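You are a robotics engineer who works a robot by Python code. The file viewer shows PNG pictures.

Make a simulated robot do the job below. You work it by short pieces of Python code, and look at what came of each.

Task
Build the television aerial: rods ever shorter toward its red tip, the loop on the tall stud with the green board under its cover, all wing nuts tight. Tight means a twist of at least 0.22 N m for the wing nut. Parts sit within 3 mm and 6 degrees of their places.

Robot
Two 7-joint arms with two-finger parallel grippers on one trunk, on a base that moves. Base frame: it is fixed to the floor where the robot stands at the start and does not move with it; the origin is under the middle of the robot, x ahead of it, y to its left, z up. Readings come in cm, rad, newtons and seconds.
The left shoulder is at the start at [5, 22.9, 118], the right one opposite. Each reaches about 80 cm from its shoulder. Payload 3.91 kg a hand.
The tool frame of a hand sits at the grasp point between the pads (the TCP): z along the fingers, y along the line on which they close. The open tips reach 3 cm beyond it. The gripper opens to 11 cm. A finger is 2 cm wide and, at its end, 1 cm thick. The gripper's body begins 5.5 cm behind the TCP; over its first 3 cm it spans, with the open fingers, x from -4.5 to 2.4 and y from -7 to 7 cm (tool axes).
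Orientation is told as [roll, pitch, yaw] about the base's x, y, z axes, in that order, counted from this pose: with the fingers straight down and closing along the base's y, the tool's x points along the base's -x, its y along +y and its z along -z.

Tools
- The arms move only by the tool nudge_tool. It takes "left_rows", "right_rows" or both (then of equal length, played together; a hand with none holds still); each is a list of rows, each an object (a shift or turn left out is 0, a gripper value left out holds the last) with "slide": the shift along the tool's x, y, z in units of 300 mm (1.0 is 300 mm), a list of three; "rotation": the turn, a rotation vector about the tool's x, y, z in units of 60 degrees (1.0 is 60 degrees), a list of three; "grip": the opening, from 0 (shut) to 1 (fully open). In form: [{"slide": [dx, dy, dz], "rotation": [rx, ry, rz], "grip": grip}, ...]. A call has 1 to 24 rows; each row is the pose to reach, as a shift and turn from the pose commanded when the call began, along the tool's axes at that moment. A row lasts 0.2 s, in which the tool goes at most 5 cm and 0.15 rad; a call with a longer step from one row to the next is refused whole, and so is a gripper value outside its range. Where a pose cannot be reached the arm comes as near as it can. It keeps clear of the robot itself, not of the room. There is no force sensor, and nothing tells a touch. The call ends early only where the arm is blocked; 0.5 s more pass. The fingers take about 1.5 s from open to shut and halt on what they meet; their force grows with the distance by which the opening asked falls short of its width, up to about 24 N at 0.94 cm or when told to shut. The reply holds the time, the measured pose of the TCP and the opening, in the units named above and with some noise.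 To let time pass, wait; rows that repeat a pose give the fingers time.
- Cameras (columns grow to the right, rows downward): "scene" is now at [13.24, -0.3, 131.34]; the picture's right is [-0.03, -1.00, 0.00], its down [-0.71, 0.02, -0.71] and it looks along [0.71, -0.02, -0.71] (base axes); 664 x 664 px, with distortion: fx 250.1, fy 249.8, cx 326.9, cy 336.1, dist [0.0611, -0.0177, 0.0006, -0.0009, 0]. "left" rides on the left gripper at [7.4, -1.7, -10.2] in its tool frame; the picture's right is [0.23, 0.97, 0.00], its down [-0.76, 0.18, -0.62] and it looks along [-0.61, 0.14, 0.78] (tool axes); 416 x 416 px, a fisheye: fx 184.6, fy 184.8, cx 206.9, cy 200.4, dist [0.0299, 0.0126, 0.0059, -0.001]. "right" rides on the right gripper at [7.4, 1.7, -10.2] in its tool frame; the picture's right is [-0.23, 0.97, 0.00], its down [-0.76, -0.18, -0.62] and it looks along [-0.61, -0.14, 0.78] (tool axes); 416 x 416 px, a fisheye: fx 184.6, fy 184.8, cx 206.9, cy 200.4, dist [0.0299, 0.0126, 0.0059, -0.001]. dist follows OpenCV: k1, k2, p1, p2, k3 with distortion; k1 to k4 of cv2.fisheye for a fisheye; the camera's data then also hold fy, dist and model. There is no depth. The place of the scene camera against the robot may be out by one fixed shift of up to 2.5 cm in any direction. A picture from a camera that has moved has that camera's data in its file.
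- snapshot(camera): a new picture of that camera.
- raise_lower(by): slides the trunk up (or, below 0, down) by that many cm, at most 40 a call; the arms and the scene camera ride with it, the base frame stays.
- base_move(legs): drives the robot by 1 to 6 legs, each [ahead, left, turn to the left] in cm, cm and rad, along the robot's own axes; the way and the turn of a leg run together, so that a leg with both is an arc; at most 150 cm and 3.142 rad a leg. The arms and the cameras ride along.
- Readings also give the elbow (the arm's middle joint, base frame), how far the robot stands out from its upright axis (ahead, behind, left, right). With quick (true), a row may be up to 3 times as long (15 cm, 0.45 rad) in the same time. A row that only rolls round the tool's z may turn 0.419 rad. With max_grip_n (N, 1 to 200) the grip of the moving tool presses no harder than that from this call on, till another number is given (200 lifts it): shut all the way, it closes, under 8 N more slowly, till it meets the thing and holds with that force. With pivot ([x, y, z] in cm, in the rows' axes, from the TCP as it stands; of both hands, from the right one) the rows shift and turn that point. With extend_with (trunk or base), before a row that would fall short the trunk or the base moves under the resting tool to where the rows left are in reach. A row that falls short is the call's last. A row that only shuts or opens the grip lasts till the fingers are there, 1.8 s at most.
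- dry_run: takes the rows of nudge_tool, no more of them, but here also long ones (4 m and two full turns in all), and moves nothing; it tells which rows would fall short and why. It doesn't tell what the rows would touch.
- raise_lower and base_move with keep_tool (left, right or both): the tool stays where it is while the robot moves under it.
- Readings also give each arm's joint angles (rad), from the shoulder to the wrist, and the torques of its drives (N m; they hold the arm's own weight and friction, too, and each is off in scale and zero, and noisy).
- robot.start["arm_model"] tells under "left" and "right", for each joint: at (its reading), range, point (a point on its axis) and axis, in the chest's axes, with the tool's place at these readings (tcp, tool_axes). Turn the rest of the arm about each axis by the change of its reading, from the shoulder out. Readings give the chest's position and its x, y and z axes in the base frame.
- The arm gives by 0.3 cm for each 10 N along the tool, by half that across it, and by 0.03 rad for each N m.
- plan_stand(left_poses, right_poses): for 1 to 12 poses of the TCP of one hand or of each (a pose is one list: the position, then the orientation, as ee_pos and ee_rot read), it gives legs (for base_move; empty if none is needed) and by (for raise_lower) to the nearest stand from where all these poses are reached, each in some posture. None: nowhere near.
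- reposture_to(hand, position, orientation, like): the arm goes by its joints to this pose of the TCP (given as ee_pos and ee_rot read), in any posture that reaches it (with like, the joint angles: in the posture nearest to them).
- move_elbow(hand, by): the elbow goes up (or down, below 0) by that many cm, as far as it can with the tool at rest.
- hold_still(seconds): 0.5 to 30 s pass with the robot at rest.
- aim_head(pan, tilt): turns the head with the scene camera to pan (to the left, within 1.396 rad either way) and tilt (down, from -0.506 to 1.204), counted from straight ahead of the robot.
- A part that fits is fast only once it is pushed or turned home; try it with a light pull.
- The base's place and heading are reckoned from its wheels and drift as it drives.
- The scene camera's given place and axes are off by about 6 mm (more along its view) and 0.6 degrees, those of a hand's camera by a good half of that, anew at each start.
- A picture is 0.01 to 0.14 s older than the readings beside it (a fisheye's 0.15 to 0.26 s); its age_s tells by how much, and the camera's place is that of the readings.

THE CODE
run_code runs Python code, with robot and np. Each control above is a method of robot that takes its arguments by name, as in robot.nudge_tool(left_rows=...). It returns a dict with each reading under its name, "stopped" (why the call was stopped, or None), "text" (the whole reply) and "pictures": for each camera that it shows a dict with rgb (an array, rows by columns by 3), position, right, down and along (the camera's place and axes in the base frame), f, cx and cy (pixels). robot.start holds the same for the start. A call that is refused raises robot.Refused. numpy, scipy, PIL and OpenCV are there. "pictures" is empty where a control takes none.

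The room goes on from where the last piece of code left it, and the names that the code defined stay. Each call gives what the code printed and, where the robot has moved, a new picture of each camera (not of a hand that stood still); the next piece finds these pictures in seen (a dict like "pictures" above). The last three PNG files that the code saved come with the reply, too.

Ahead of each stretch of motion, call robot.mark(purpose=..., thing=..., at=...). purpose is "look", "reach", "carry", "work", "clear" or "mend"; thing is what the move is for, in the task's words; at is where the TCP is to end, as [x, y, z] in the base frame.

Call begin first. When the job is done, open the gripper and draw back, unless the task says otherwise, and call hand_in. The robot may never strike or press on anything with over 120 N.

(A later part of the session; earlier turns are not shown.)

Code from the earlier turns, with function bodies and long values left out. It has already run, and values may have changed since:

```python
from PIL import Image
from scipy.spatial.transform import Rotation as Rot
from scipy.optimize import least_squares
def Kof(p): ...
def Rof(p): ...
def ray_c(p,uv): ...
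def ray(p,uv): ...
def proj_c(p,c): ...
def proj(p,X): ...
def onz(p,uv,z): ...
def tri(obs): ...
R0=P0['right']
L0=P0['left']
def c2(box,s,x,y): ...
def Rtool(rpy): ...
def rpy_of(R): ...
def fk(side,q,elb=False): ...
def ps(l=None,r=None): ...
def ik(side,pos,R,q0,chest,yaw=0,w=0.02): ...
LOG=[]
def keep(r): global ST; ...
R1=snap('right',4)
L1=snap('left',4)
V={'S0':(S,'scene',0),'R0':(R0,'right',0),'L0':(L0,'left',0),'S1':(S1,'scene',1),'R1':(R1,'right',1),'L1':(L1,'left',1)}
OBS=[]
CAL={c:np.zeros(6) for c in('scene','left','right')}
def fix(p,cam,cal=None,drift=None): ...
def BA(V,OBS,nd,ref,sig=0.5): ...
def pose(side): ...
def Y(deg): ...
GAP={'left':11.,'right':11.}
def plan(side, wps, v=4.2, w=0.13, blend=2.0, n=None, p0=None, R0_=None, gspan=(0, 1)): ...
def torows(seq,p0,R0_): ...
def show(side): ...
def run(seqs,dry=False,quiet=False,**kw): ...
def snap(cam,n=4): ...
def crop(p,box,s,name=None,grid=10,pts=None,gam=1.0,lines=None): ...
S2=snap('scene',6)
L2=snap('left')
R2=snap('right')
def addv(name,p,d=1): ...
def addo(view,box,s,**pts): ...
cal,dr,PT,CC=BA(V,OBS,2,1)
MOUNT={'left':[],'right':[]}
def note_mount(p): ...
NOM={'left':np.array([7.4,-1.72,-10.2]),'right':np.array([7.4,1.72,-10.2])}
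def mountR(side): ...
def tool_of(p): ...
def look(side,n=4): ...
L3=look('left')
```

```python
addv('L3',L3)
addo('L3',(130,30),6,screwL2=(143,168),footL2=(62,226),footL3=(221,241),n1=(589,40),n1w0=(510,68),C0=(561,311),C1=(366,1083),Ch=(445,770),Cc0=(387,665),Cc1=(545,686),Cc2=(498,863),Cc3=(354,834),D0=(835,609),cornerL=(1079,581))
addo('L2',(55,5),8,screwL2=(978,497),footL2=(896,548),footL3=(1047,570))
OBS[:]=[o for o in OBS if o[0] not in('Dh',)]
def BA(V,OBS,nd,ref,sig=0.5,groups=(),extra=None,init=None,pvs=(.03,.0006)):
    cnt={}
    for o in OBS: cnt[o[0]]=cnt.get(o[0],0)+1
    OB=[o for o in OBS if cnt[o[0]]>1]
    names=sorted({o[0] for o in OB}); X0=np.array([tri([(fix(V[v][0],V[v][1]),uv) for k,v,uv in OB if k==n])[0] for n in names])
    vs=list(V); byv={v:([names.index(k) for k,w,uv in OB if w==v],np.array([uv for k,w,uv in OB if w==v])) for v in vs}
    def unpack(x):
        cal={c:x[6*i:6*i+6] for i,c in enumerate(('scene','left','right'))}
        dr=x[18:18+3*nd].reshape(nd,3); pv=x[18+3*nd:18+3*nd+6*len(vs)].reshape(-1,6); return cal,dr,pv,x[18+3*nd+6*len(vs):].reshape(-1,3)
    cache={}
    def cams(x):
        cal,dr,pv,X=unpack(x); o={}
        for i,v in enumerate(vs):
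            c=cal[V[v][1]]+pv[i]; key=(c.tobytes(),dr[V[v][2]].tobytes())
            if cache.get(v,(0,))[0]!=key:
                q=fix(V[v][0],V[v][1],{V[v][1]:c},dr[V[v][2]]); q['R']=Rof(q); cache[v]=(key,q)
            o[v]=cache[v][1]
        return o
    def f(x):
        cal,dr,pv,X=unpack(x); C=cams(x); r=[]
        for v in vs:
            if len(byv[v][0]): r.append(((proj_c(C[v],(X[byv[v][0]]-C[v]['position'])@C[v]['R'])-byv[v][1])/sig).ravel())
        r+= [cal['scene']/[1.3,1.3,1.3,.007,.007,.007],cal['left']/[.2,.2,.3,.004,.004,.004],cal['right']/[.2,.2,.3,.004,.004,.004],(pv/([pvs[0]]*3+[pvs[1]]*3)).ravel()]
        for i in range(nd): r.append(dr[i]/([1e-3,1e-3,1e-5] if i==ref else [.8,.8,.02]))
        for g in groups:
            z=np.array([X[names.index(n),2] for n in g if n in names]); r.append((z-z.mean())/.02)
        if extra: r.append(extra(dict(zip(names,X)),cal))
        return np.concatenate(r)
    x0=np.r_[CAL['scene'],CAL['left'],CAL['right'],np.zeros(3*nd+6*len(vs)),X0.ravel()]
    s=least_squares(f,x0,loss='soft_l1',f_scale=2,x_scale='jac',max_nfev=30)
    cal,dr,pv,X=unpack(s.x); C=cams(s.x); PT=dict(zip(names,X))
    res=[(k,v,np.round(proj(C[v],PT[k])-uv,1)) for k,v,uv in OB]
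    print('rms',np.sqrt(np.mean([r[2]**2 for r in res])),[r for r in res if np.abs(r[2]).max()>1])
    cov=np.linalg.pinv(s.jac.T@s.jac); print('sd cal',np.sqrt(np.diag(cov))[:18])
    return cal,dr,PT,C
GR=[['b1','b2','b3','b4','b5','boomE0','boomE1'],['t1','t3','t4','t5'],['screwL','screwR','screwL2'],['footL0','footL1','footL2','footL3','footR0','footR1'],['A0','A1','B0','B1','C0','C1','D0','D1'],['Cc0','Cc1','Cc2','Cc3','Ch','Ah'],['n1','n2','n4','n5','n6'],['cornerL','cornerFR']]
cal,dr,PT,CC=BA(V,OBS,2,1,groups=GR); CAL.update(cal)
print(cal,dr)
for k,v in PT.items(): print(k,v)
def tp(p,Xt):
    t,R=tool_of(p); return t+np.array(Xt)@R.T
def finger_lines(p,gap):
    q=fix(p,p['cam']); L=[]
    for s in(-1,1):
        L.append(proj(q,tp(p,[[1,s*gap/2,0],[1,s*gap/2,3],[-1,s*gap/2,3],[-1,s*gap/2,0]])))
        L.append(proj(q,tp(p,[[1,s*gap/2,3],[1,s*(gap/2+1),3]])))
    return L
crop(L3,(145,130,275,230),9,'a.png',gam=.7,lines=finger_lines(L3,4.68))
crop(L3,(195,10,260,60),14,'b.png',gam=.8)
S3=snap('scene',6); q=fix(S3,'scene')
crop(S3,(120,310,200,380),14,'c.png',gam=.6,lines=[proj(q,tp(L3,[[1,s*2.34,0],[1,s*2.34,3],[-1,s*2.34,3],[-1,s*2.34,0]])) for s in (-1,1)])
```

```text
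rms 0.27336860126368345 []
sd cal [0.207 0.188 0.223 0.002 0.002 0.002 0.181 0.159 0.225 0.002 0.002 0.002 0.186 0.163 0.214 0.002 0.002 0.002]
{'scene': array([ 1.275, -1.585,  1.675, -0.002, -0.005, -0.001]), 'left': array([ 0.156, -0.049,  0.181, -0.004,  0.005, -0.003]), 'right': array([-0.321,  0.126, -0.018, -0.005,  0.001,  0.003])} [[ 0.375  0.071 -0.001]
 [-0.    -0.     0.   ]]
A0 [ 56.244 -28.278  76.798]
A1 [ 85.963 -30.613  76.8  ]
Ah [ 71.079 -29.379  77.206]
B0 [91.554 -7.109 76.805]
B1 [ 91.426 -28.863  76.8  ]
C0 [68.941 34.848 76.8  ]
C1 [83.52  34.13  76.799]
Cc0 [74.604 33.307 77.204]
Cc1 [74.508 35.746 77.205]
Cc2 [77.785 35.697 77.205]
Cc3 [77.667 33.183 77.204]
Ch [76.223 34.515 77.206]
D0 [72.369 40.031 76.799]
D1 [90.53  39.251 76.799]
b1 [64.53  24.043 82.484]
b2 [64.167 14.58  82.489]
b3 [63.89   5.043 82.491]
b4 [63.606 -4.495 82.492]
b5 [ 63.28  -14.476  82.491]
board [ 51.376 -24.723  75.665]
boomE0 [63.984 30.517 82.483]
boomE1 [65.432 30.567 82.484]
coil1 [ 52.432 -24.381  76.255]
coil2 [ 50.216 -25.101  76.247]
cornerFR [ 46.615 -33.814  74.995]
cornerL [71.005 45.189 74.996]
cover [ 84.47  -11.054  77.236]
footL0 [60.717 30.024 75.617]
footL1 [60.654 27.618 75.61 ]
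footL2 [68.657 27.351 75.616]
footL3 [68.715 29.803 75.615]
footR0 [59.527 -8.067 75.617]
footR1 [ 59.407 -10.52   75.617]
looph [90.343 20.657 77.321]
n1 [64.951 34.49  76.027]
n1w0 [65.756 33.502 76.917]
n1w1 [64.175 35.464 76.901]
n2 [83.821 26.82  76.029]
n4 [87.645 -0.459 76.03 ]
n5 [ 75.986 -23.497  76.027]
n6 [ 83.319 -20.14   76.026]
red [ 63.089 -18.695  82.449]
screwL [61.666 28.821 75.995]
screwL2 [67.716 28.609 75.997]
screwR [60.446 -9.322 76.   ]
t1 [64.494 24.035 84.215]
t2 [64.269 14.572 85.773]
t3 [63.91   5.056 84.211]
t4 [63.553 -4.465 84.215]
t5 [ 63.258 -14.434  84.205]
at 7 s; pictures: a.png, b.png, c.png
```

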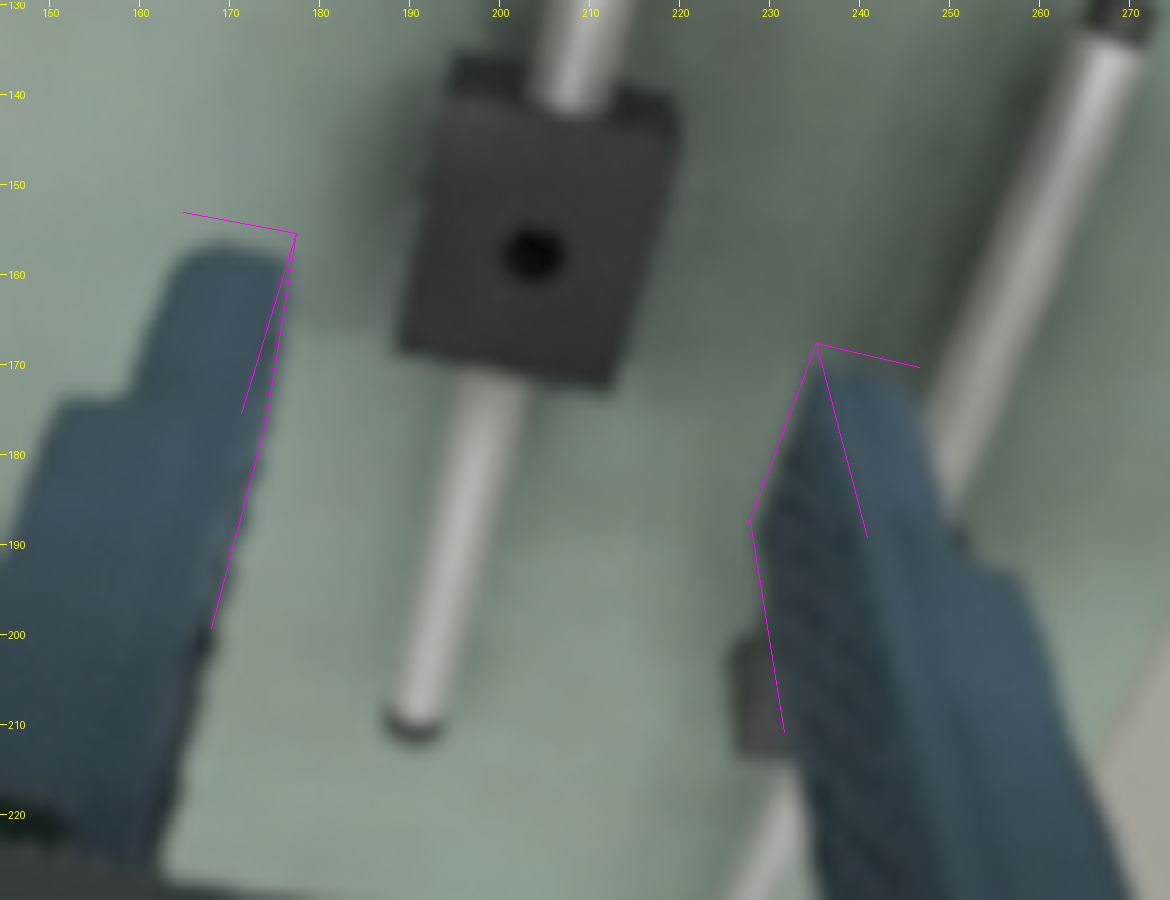

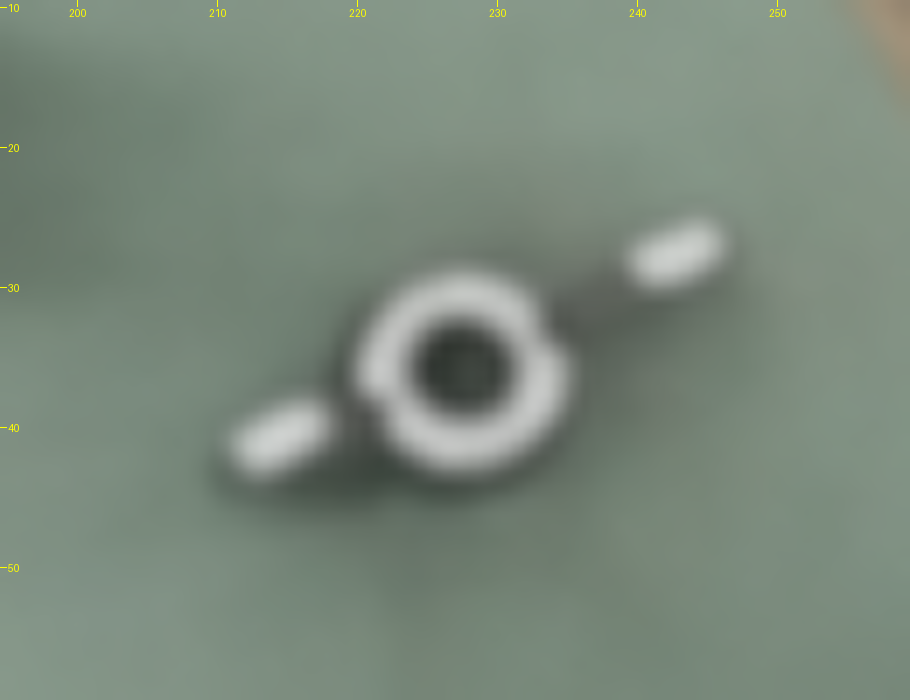

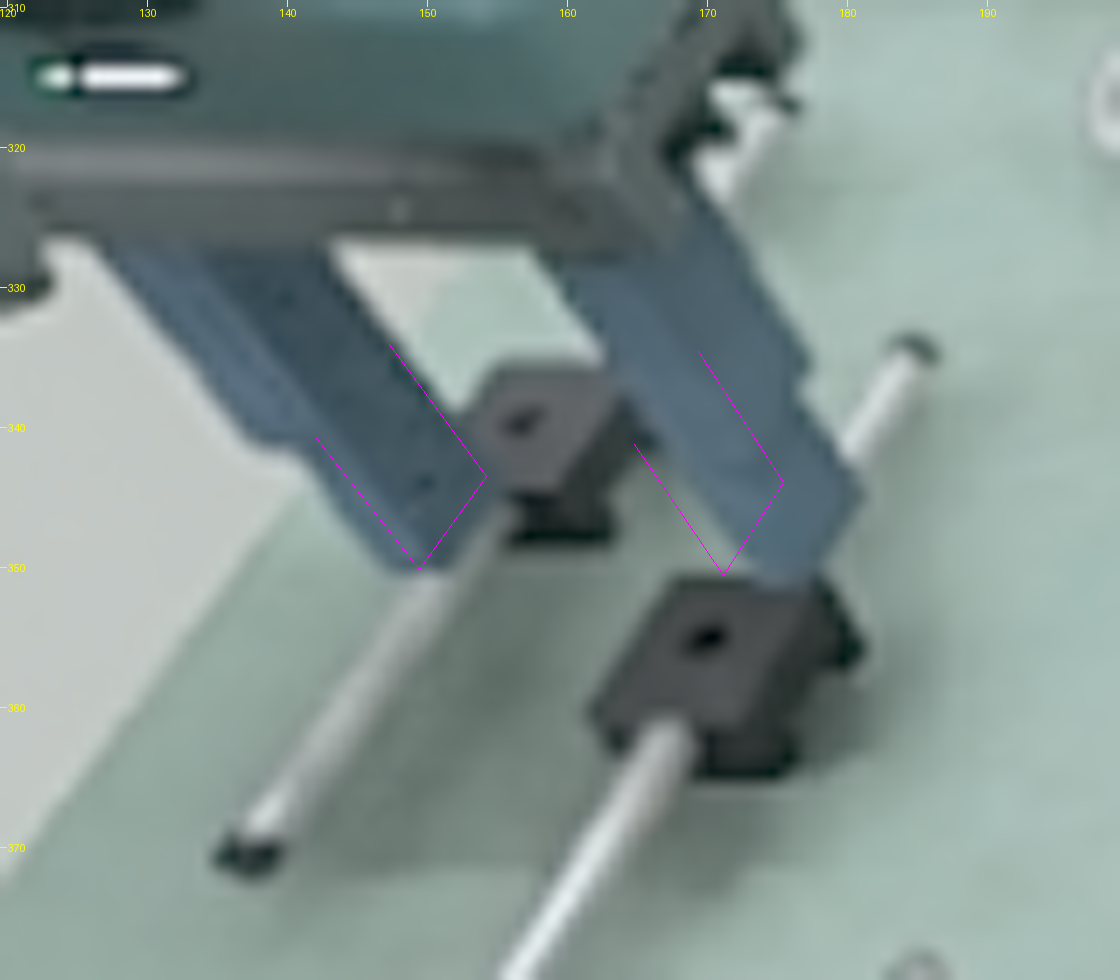

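```python
def rz(deg): return Rot.from_euler('z',deg,degrees=True).as_matrix()
def saddle_lines(c,yaw,a=1.6,b=1.2,h=2.0,t=1.0,w=.85):
    c=np.array(c);L=[]
    for s in(-1,1):
        L.append(np.array([[-a,s*b,0],[a,s*b,0],[a,s*b,-h],[w,s*b,-h],[w,s*b,-t],[-w,s*b,-t],[-w,s*b,-h],[-a,s*b,-h],[-a,s*b,0]]))
    for x,z in((-a,0),(a,0),(-a,-h)): L.append(np.array([[x,-b,z],[x,b,z]]))
    return [c+l@rz(yaw).T for l in L]
def pl(p,L,fixed=False):
    q=p if fixed else fix(p,p['cam']); o=[]
    for l in L:
        l=np.array(l,float); l=np.concatenate([np.linspace(l[i],l[i+1],8) for i in range(len(l)-1)]); o.append(proj(q,l))
    return o
def side_by_side(ims,name):
    W=sum(i.width for i in ims);H=max(i.height for i in ims);o=Image.new('RGB',(W,H));x=0
    for i in ims:o.paste(i,(x,0));x+=i.width
    o.save(name)
side_by_side([crop(S2,(156,344,186,370),22,gam=.5,grid=5),crop(S2,(156,344,186,370),22,gam=.5,grid=5,lines=pl(CC['S2'],saddle_lines(PT['Ch'],-2.8),True))],'a.png')
side_by_side([crop(S2,(436,356,466,384),22,gam=.5,grid=5),crop(S2,(436,356,466,384),22,gam=.5,grid=5,lines=pl(CC['S2'],saddle_lines(PT['Ah'],-4.5),True))],'b.png')
Bh=(PT['B0']+PT['B1'])/2;Bh[2]=77.2
side_by_side([crop(S2,(368,300,398,324),22,gam=.5,grid=5),crop(S2,(368,300,398,324),22,gam=.5,grid=5,lines=pl(CC['S2'],saddle_lines(Bh,90),True))],'c.png')
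```

```text
at 7 s; pictures: a.png, b.png, c.png
```

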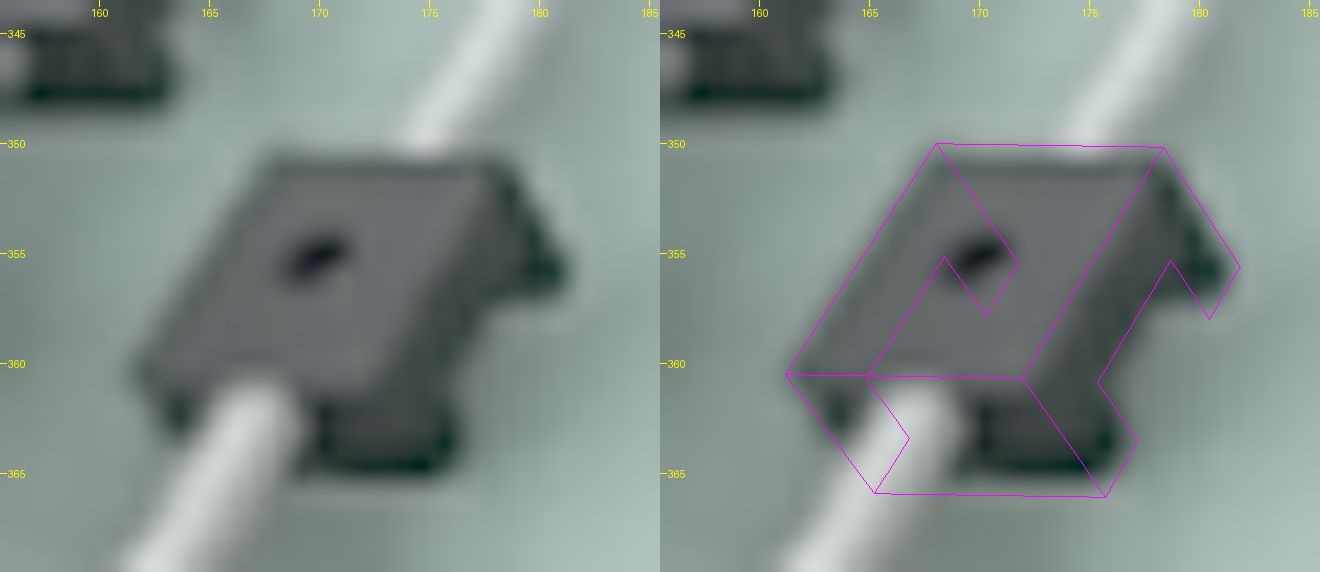

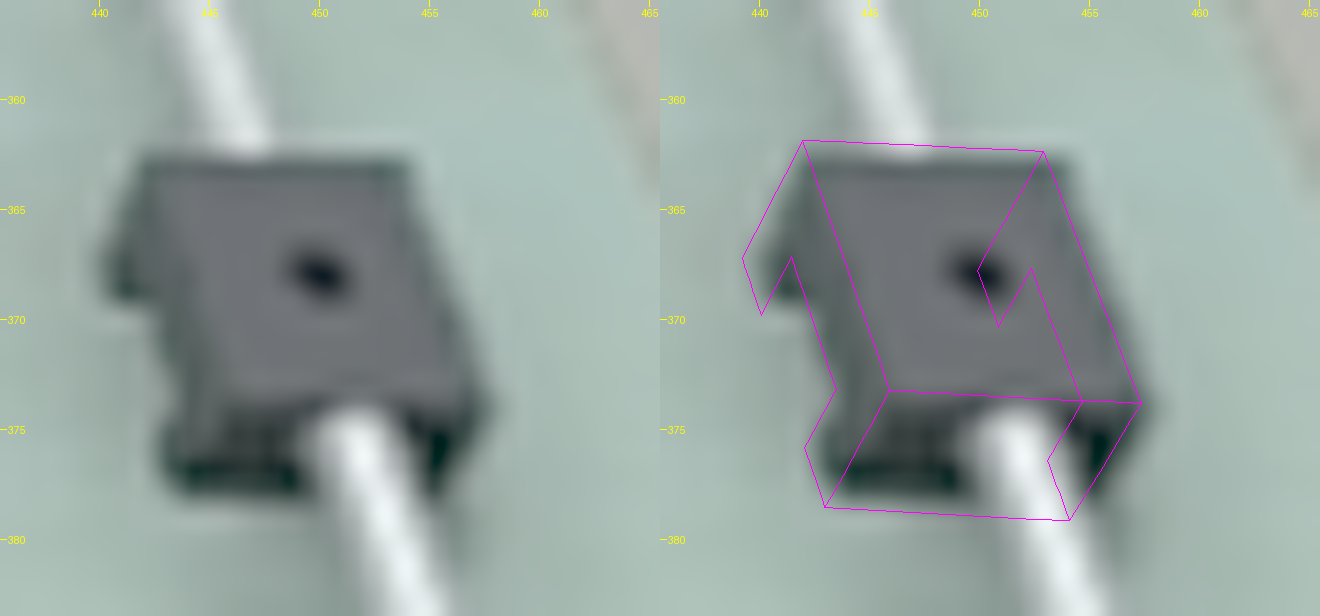

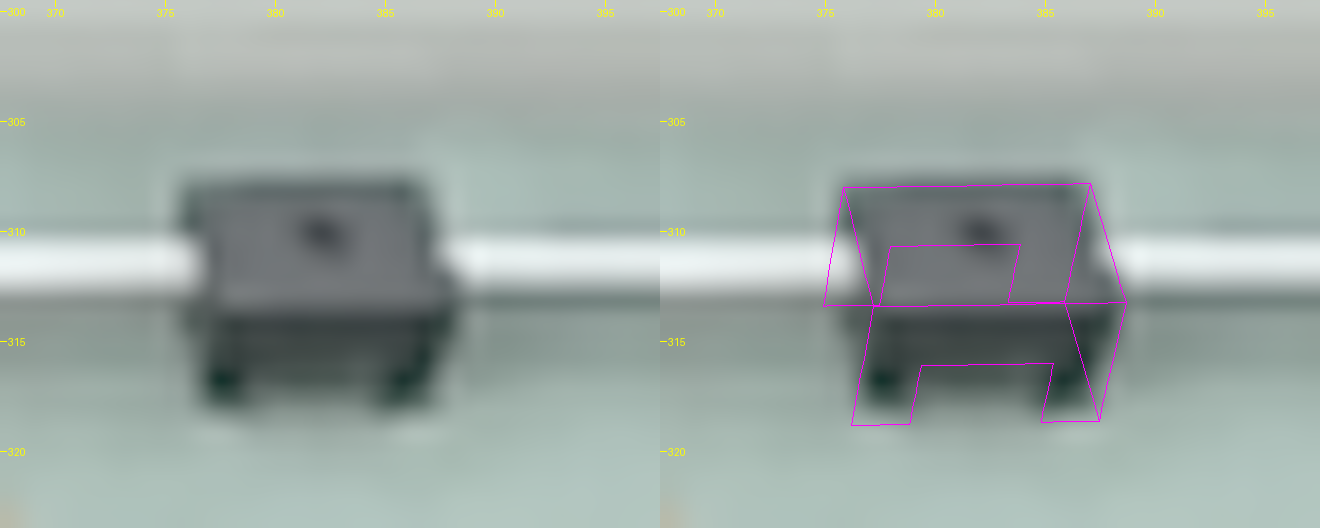

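```python
robot.mark(purpose="reach",thing="shortest rod",at=[76.2,34.45,79.4])
r=run({'left':plan('left',[([76.2,34.45,79.4],Y(-2.8),4.2)],v=2.5)})
L4=look('left'); 
crop(L4,(140,50,290,235),6,'a.png',gam=.6,lines=finger_lines(L4,4.2)+pl(L4,saddle_lines(PT['Ch'],-2.8,h=1.7,t=1.15)))
```

```text
left [76.25, 34.48, 79.43] [ 0.06  0.17 -3.04] gap 4.27 q [1.319, 0.799, -1.497, 1.196, -1.695, 1.41, -2.801] tq [13.24, 2.07, 5.48, 0.35, 0.13, 0.09, 0.23] elb [48.22, 44.17, 103.65]
t 8.8 rows 4 chest [21.09, 0.14, 109.14]
left tool from cam [76.303 34.485 79.448] [ 0.053  0.103 -3.044]
at 9 s; pictures: scene, left, a.png
```

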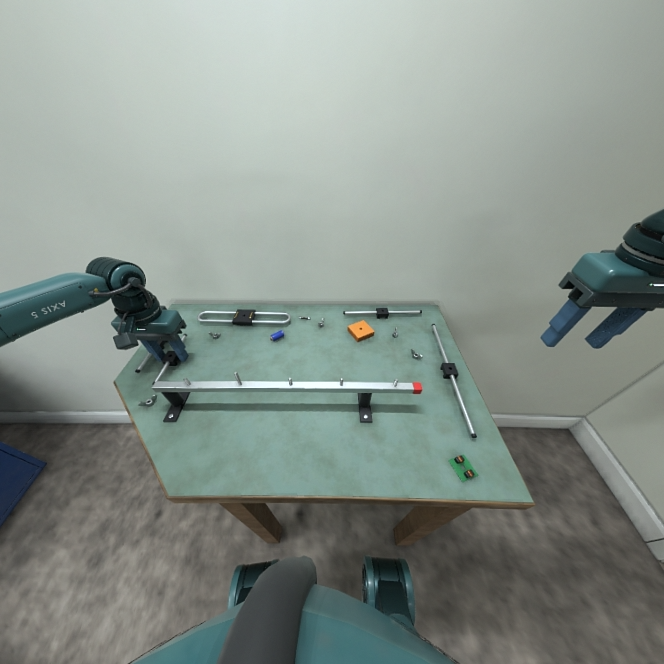

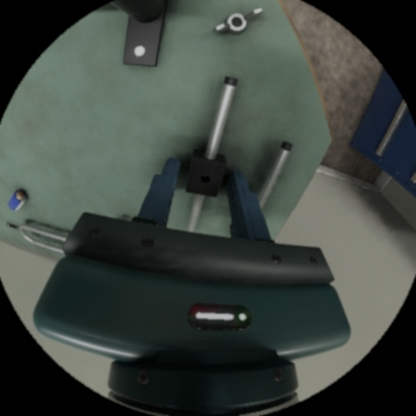

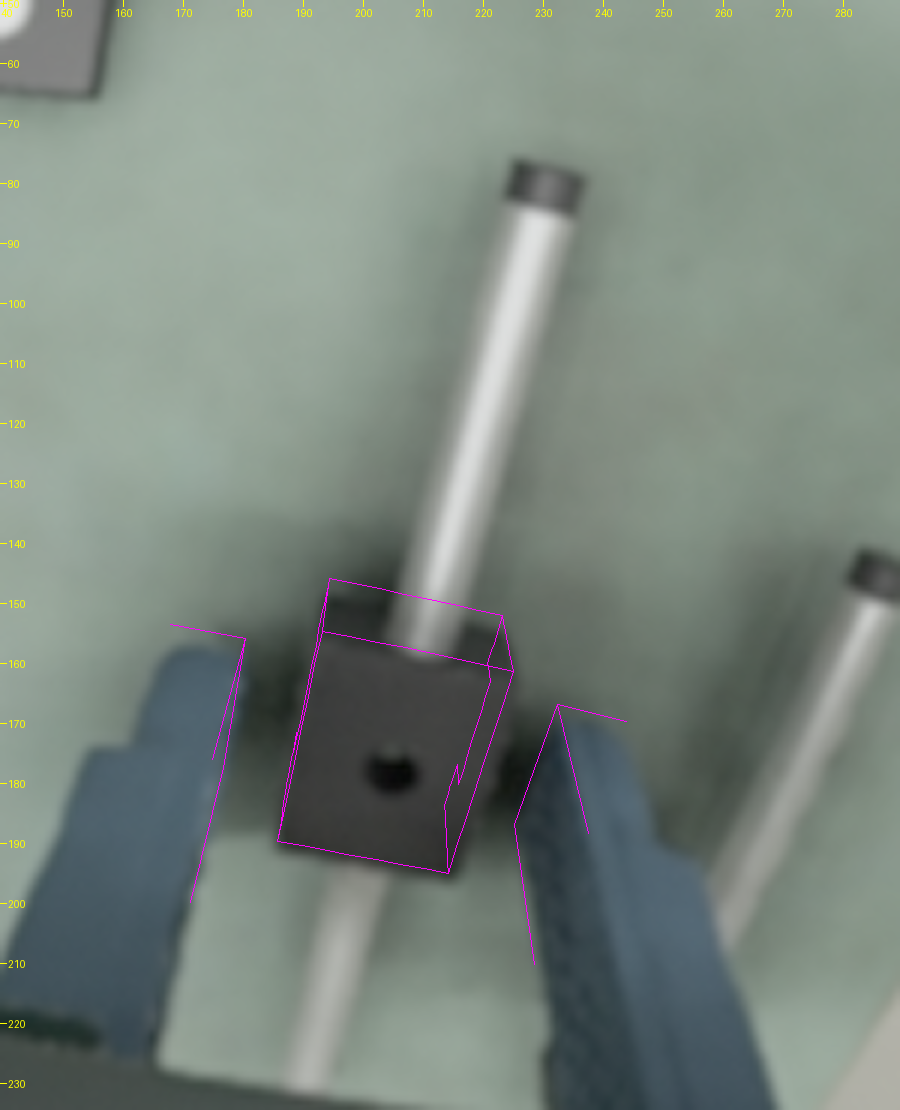

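```python
def grip(side,gap,rows=1,**kw):
    r=keep(robot.nudge_tool(**{side+'_rows':[{'grip':float(gap/11)}]*rows},**kw)); GAP[side]=gap; show(side); return r
r=grip('left',0)
L5=look('left')
crop(L5,(160,130,260,215),11,'a.png',gam=.5,lines=finger_lines(L5,ST['left_finger_gap']),grid=5)
crop(L4,(160,130,260,215),11,'b.png',gam=.5,grid=5)
crop(L4,(110,0,310,160),6,'c.png',gam=.7)
```

```text
left [76.25, 34.48, 79.44] [ 0.06  0.17 -3.04] gap 2.5 q [1.319, 0.799, -1.497, 1.196, -1.695, 1.41, -2.801] tq [13.33, 1.99, 5.45, 0.3, 0.14, 0.08, 0.19] elb [48.22, 44.17, 103.65]
left tool from cam [76.301 34.484 79.457] [ 0.048  0.112 -3.043]
at 10 s; pictures: scene, left, a.png, b.png, c.png
```

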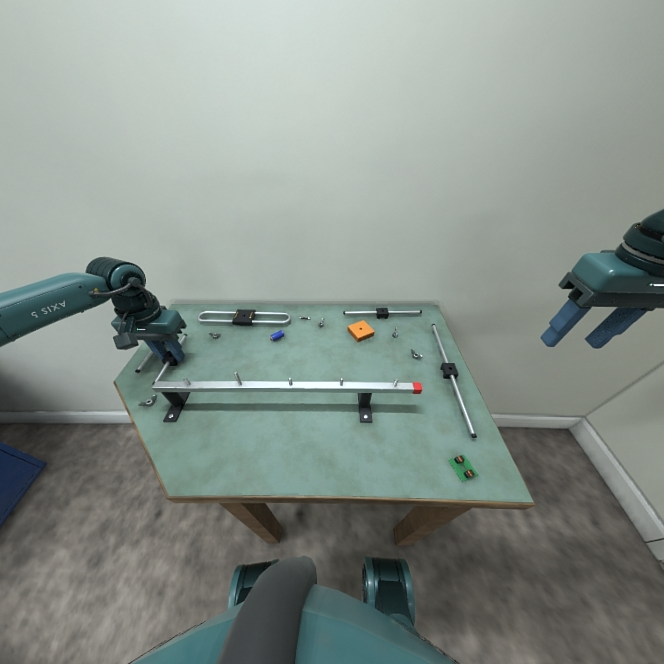

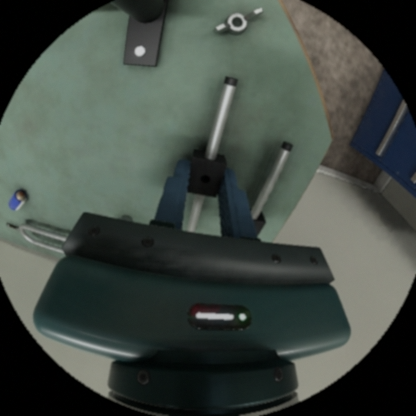

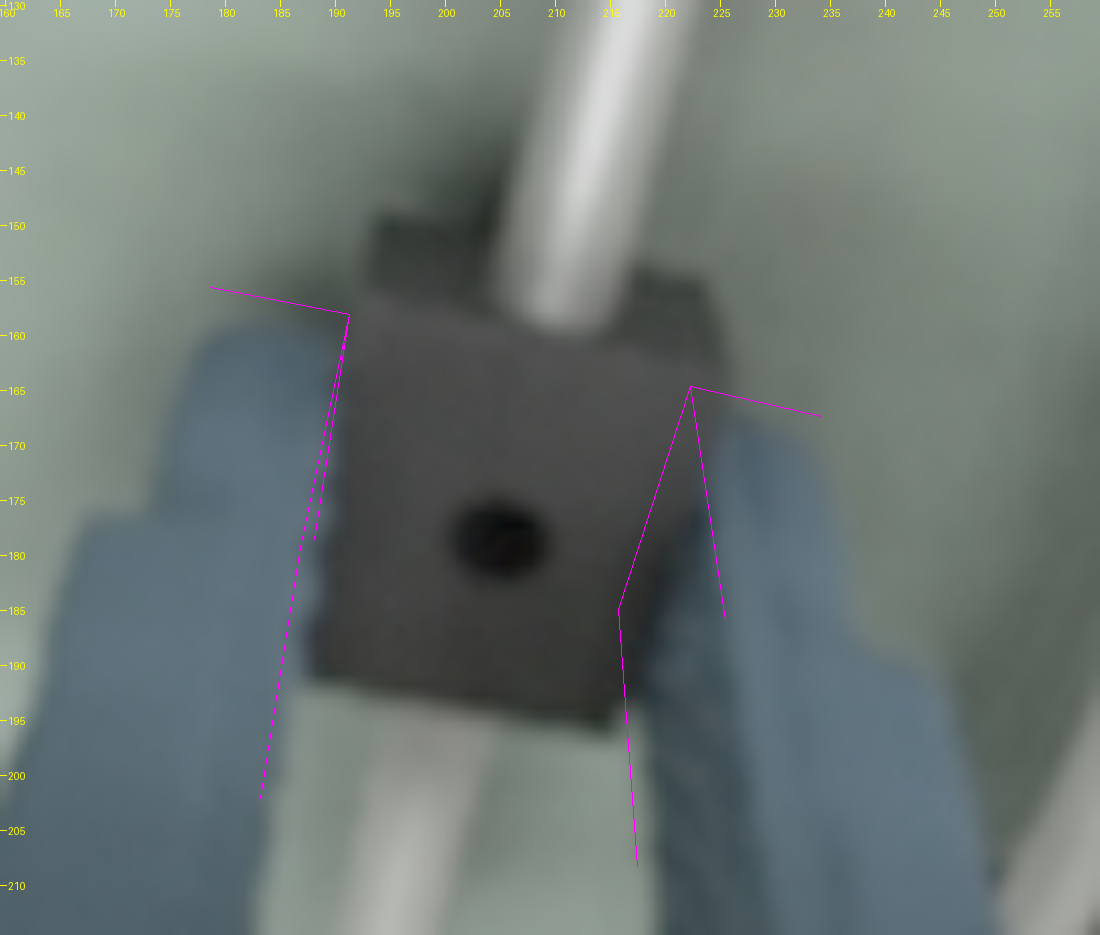

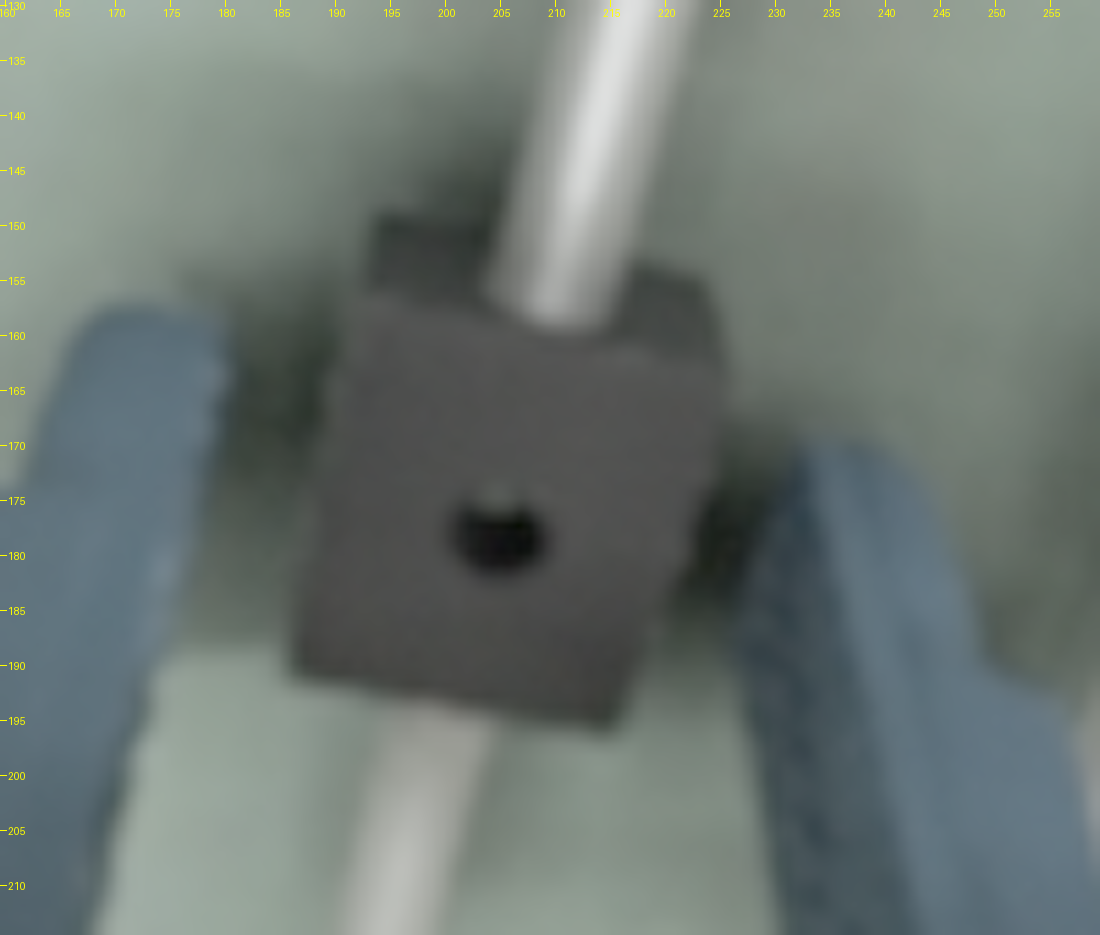

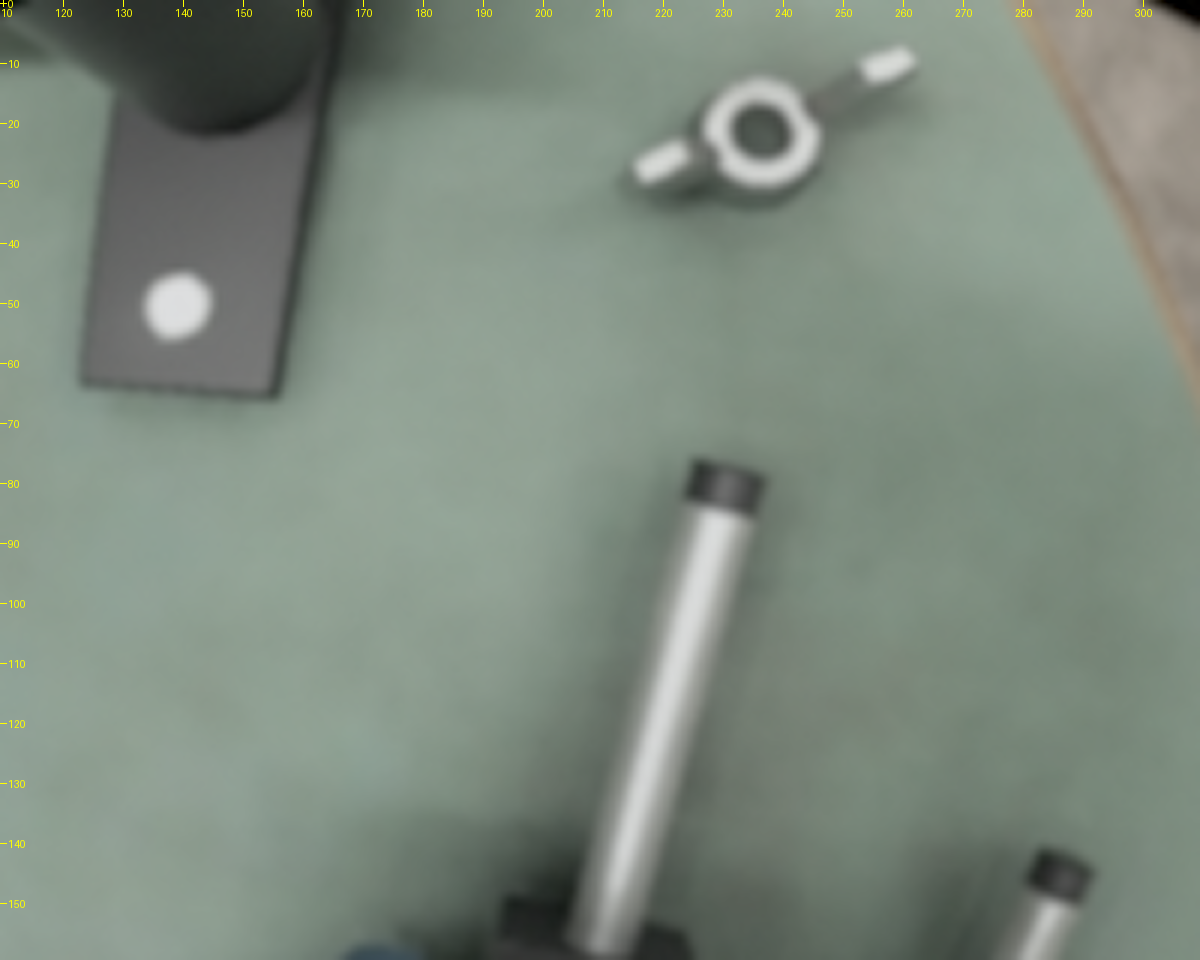

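```python
def blob(p,uv,r=6,dark=True,it=3,lo=.35,hi=.65):
    g=p['rgb'].mean(2); u,v=uv
    for _ in range(it):
        yy,xx=np.mgrid[int(round(v))-r-1:int(round(v))+r+2,int(round(u))-r-1:int(round(u))+r+2]; a=g[yy,xx]; d=np.hypot(xx-u,yy-v)
        if dark:a=-a
        bg=np.median(a[(d>r-1)&(d<=r+1)]); fg=np.percentile(a[d<r*.6],85); w=np.clip(((a-bg)/(fg-bg)-lo)/(hi-lo),0,1)*(d<=r)
        u,v=(w*xx).sum()/w.sum(),(w*yy).sum()/w.sum()
    return np.array([u,v])
def seto(k,view,uv):
    OBS[:]=[o for o in OBS if not(o[0]==k and o[1]==view)]; OBS.append((k,view,np.array(uv,float)))
def geto(k,view): return [o[2] for o in OBS if o[0]==k and o[1]==view][0]
addv('L4',L4)
addo('L4',(110,0),6,screwL2=(178,306),footL2=(79,386),footL3=(279,400),n1=(761,132),n1w0=(661,162),n1w1=(888,65),C0=(726,487),D0=(1061,875))
addo('L4',(160,130),11,Ch=(498,532),Cc0=(360,298),Cc1=(731,368),Cc2=(617,733),Cc3=(286,680))
addo('L3',(195,10),14,n1=(462,369),n1w0=(280,438),n1w1=(676,254))
for k,v,r_,dk in (('screwL2','L4',9,False),('screwL2','L3',7,False),('screwL2','L2',5,False),('screwL','L2',5,False),('Ch','L3',6,True),('Ch','L2',4,True),('Ch','S2',3,True),('Ah','R2',3,True)):
    b=blob(V[v][0],geto(k,v),r_,dk); print(k,v,geto(k,v),b); seto(k,v,b)
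hC=blob(L5,[205,178.5],7); print(hC,geto('Ch','L4'))
cal,dr,PT,CC=BA(V,OBS,2,1,groups=GR); CAL.update(cal); print(cal)
for k in ('Ch','Cc0','Cc1','Cc2','Cc3','C0','C1','D0','D1','n1','n1w0','n1w1','footL2','screwL2','t5','b5','t4','b1'): print(k,PT[k])
def intool(p,X):
    t,R=tool_of(p); return (np.array(X)-t)@R
HT=intool(L5,onz(fix(L5,'left'),hC,PT['Ch'][2])); print('hole in tool',HT)
```

```text
screwL2 L4 [139.167  50.5  ] [139.157  50.562]
screwL2 L3 [153.333  57.5  ] [153.388  57.551]
screwL2 L2 [176.75   66.625] [176.788  66.65 ]
screwL L2 [186.3  19.1] [186.367  19.156]
Ch L3 [203.667 157.833] [203.892 157.885]
Ch L2 [211.5 139.1] [211.814 139.027]
Ch S2 [169.833 355.278] [169.782 355.372]
Ah R2 [265.5 152.7] [265.721 152.976]
[205.044 178.93 ] [204.773 177.864]
rms 0.2742797072299829 []
sd cal [0.2   0.19  0.222 0.002 0.002 0.002 0.174 0.162 0.225 0.002 0.001 0.002 0.177 0.167 0.214 0.002 0.002 0.002]
{'scene': array([ 1.265, -1.595,  1.704, -0.001, -0.005, -0.   ]), 'left': array([ 0.123, -0.081,  0.185, -0.007,  0.005, -0.003]), 'right': array([-0.277,  0.156, -0.022, -0.006,  0.001,  0.003])}
Ch [76.239 34.502 77.32 ]
Cc0 [74.625 33.287 77.318]
Cc1 [74.603 35.751 77.322]
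Cc2 [77.81  35.672 77.32 ]
Cc3 [77.721 33.167 77.32 ]
C0 [69.    34.829 76.883]
C1 [83.565 34.115 76.882]
D0 [72.424 40.017 76.883]
D1 [90.579 39.237 76.883]
n1 [65.013 34.458 76.099]
n1w0 [65.817 33.488 77.002]
n1w1 [64.239 35.422 77.012]
footL2 [68.724 27.326 75.667]
screwL2 [67.786 28.597 76.047]
t5 [ 63.316 -14.411  84.251]
b5 [ 63.34  -14.451  82.539]
t4 [63.61  -4.448 84.26 ]
b1 [64.589 24.041 82.532]
hole in tool [-0.107  0.075  2.137]
at 10 s; pictures: none, as the robot has not moved
```

```python
t,R=pose('left')
sq={'left':plan('left',[(t+[0,0,9],R,0),([72,24,92.5],Y(-2),0),([63.7,-2.5,91],Y(-1.9),0)],blend=2.5)}
run(sq,dry=True)
robot.mark(purpose="carry",thing="shortest rod",at=[63.3,-14.4,85.9])
r=run(sq); L6=look('left')
crop(L6,(40,40,330,230),4.5,'a.png',gam=.8)
print(blob(L6,hC,7))
```

```text
14 every row is in reach
left [64.0, -2.6, 91.08] [-0.23 -0.17 -1.95] gap 0.72 q [1.531, 0.171, -1.484, 1.583, -1.613, 1.648, -1.772] tq [12.49, -0.07, 6.35, -0.31, 0.11, 0.0, 0.22] elb [56.91, 26.59, 108.0]
t 12.9 rows 14 chest [21.24, 0.13, 108.88]
left tool from cam [63.815 -2.571 91.038] [-0.172 -0.18  -1.921]
[210.61  181.304]
at 13 s; pictures: scene, left, a.png
```

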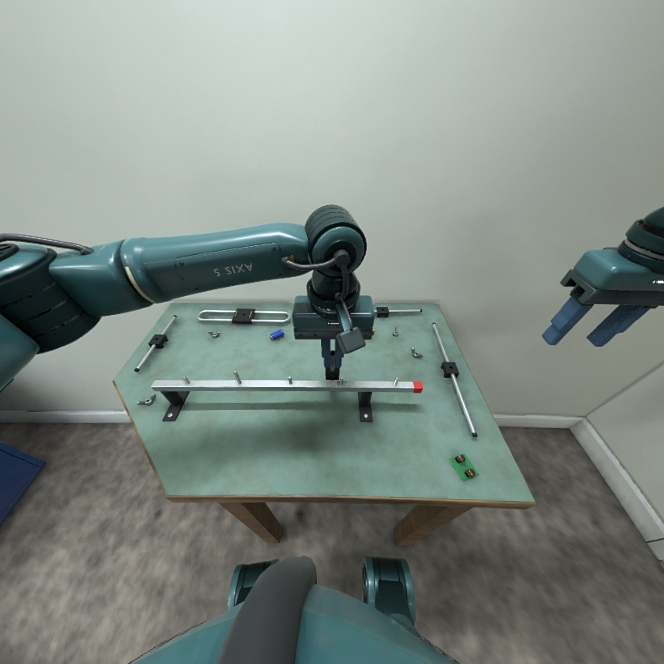

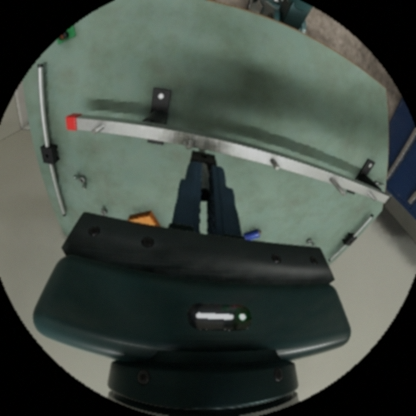

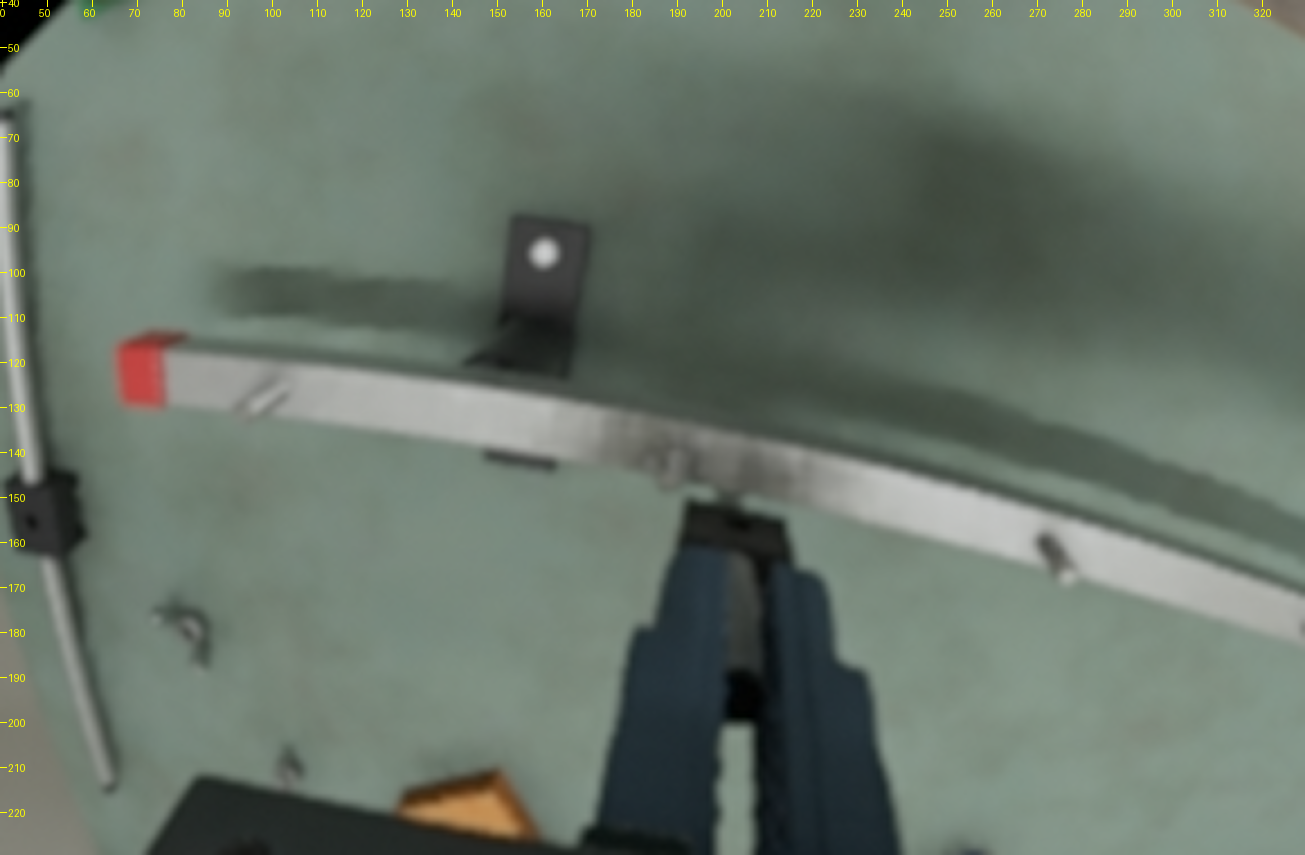

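```python
S4=snap('scene',6); R3=snap('right')
crop(S4,(295,320,385,440),9,'a.png',gam=.6)
crop(L6,(165,120,245,235),10,'b.png',gam=.5,grid=5)
crop(R3,(316,40,416,200),7,'c.png',gam=.8)
print(S4['position'],S2['position'],R3['position'],R2['position'])
```

```text
[ 34.43  -0.07 122.2 ] [ 34.43  -0.06 122.56] [ 55.03 -35.59 107.91] [ 55.04 -35.61 107.91]
at 13 s; pictures: a.png, b.png, c.png
```

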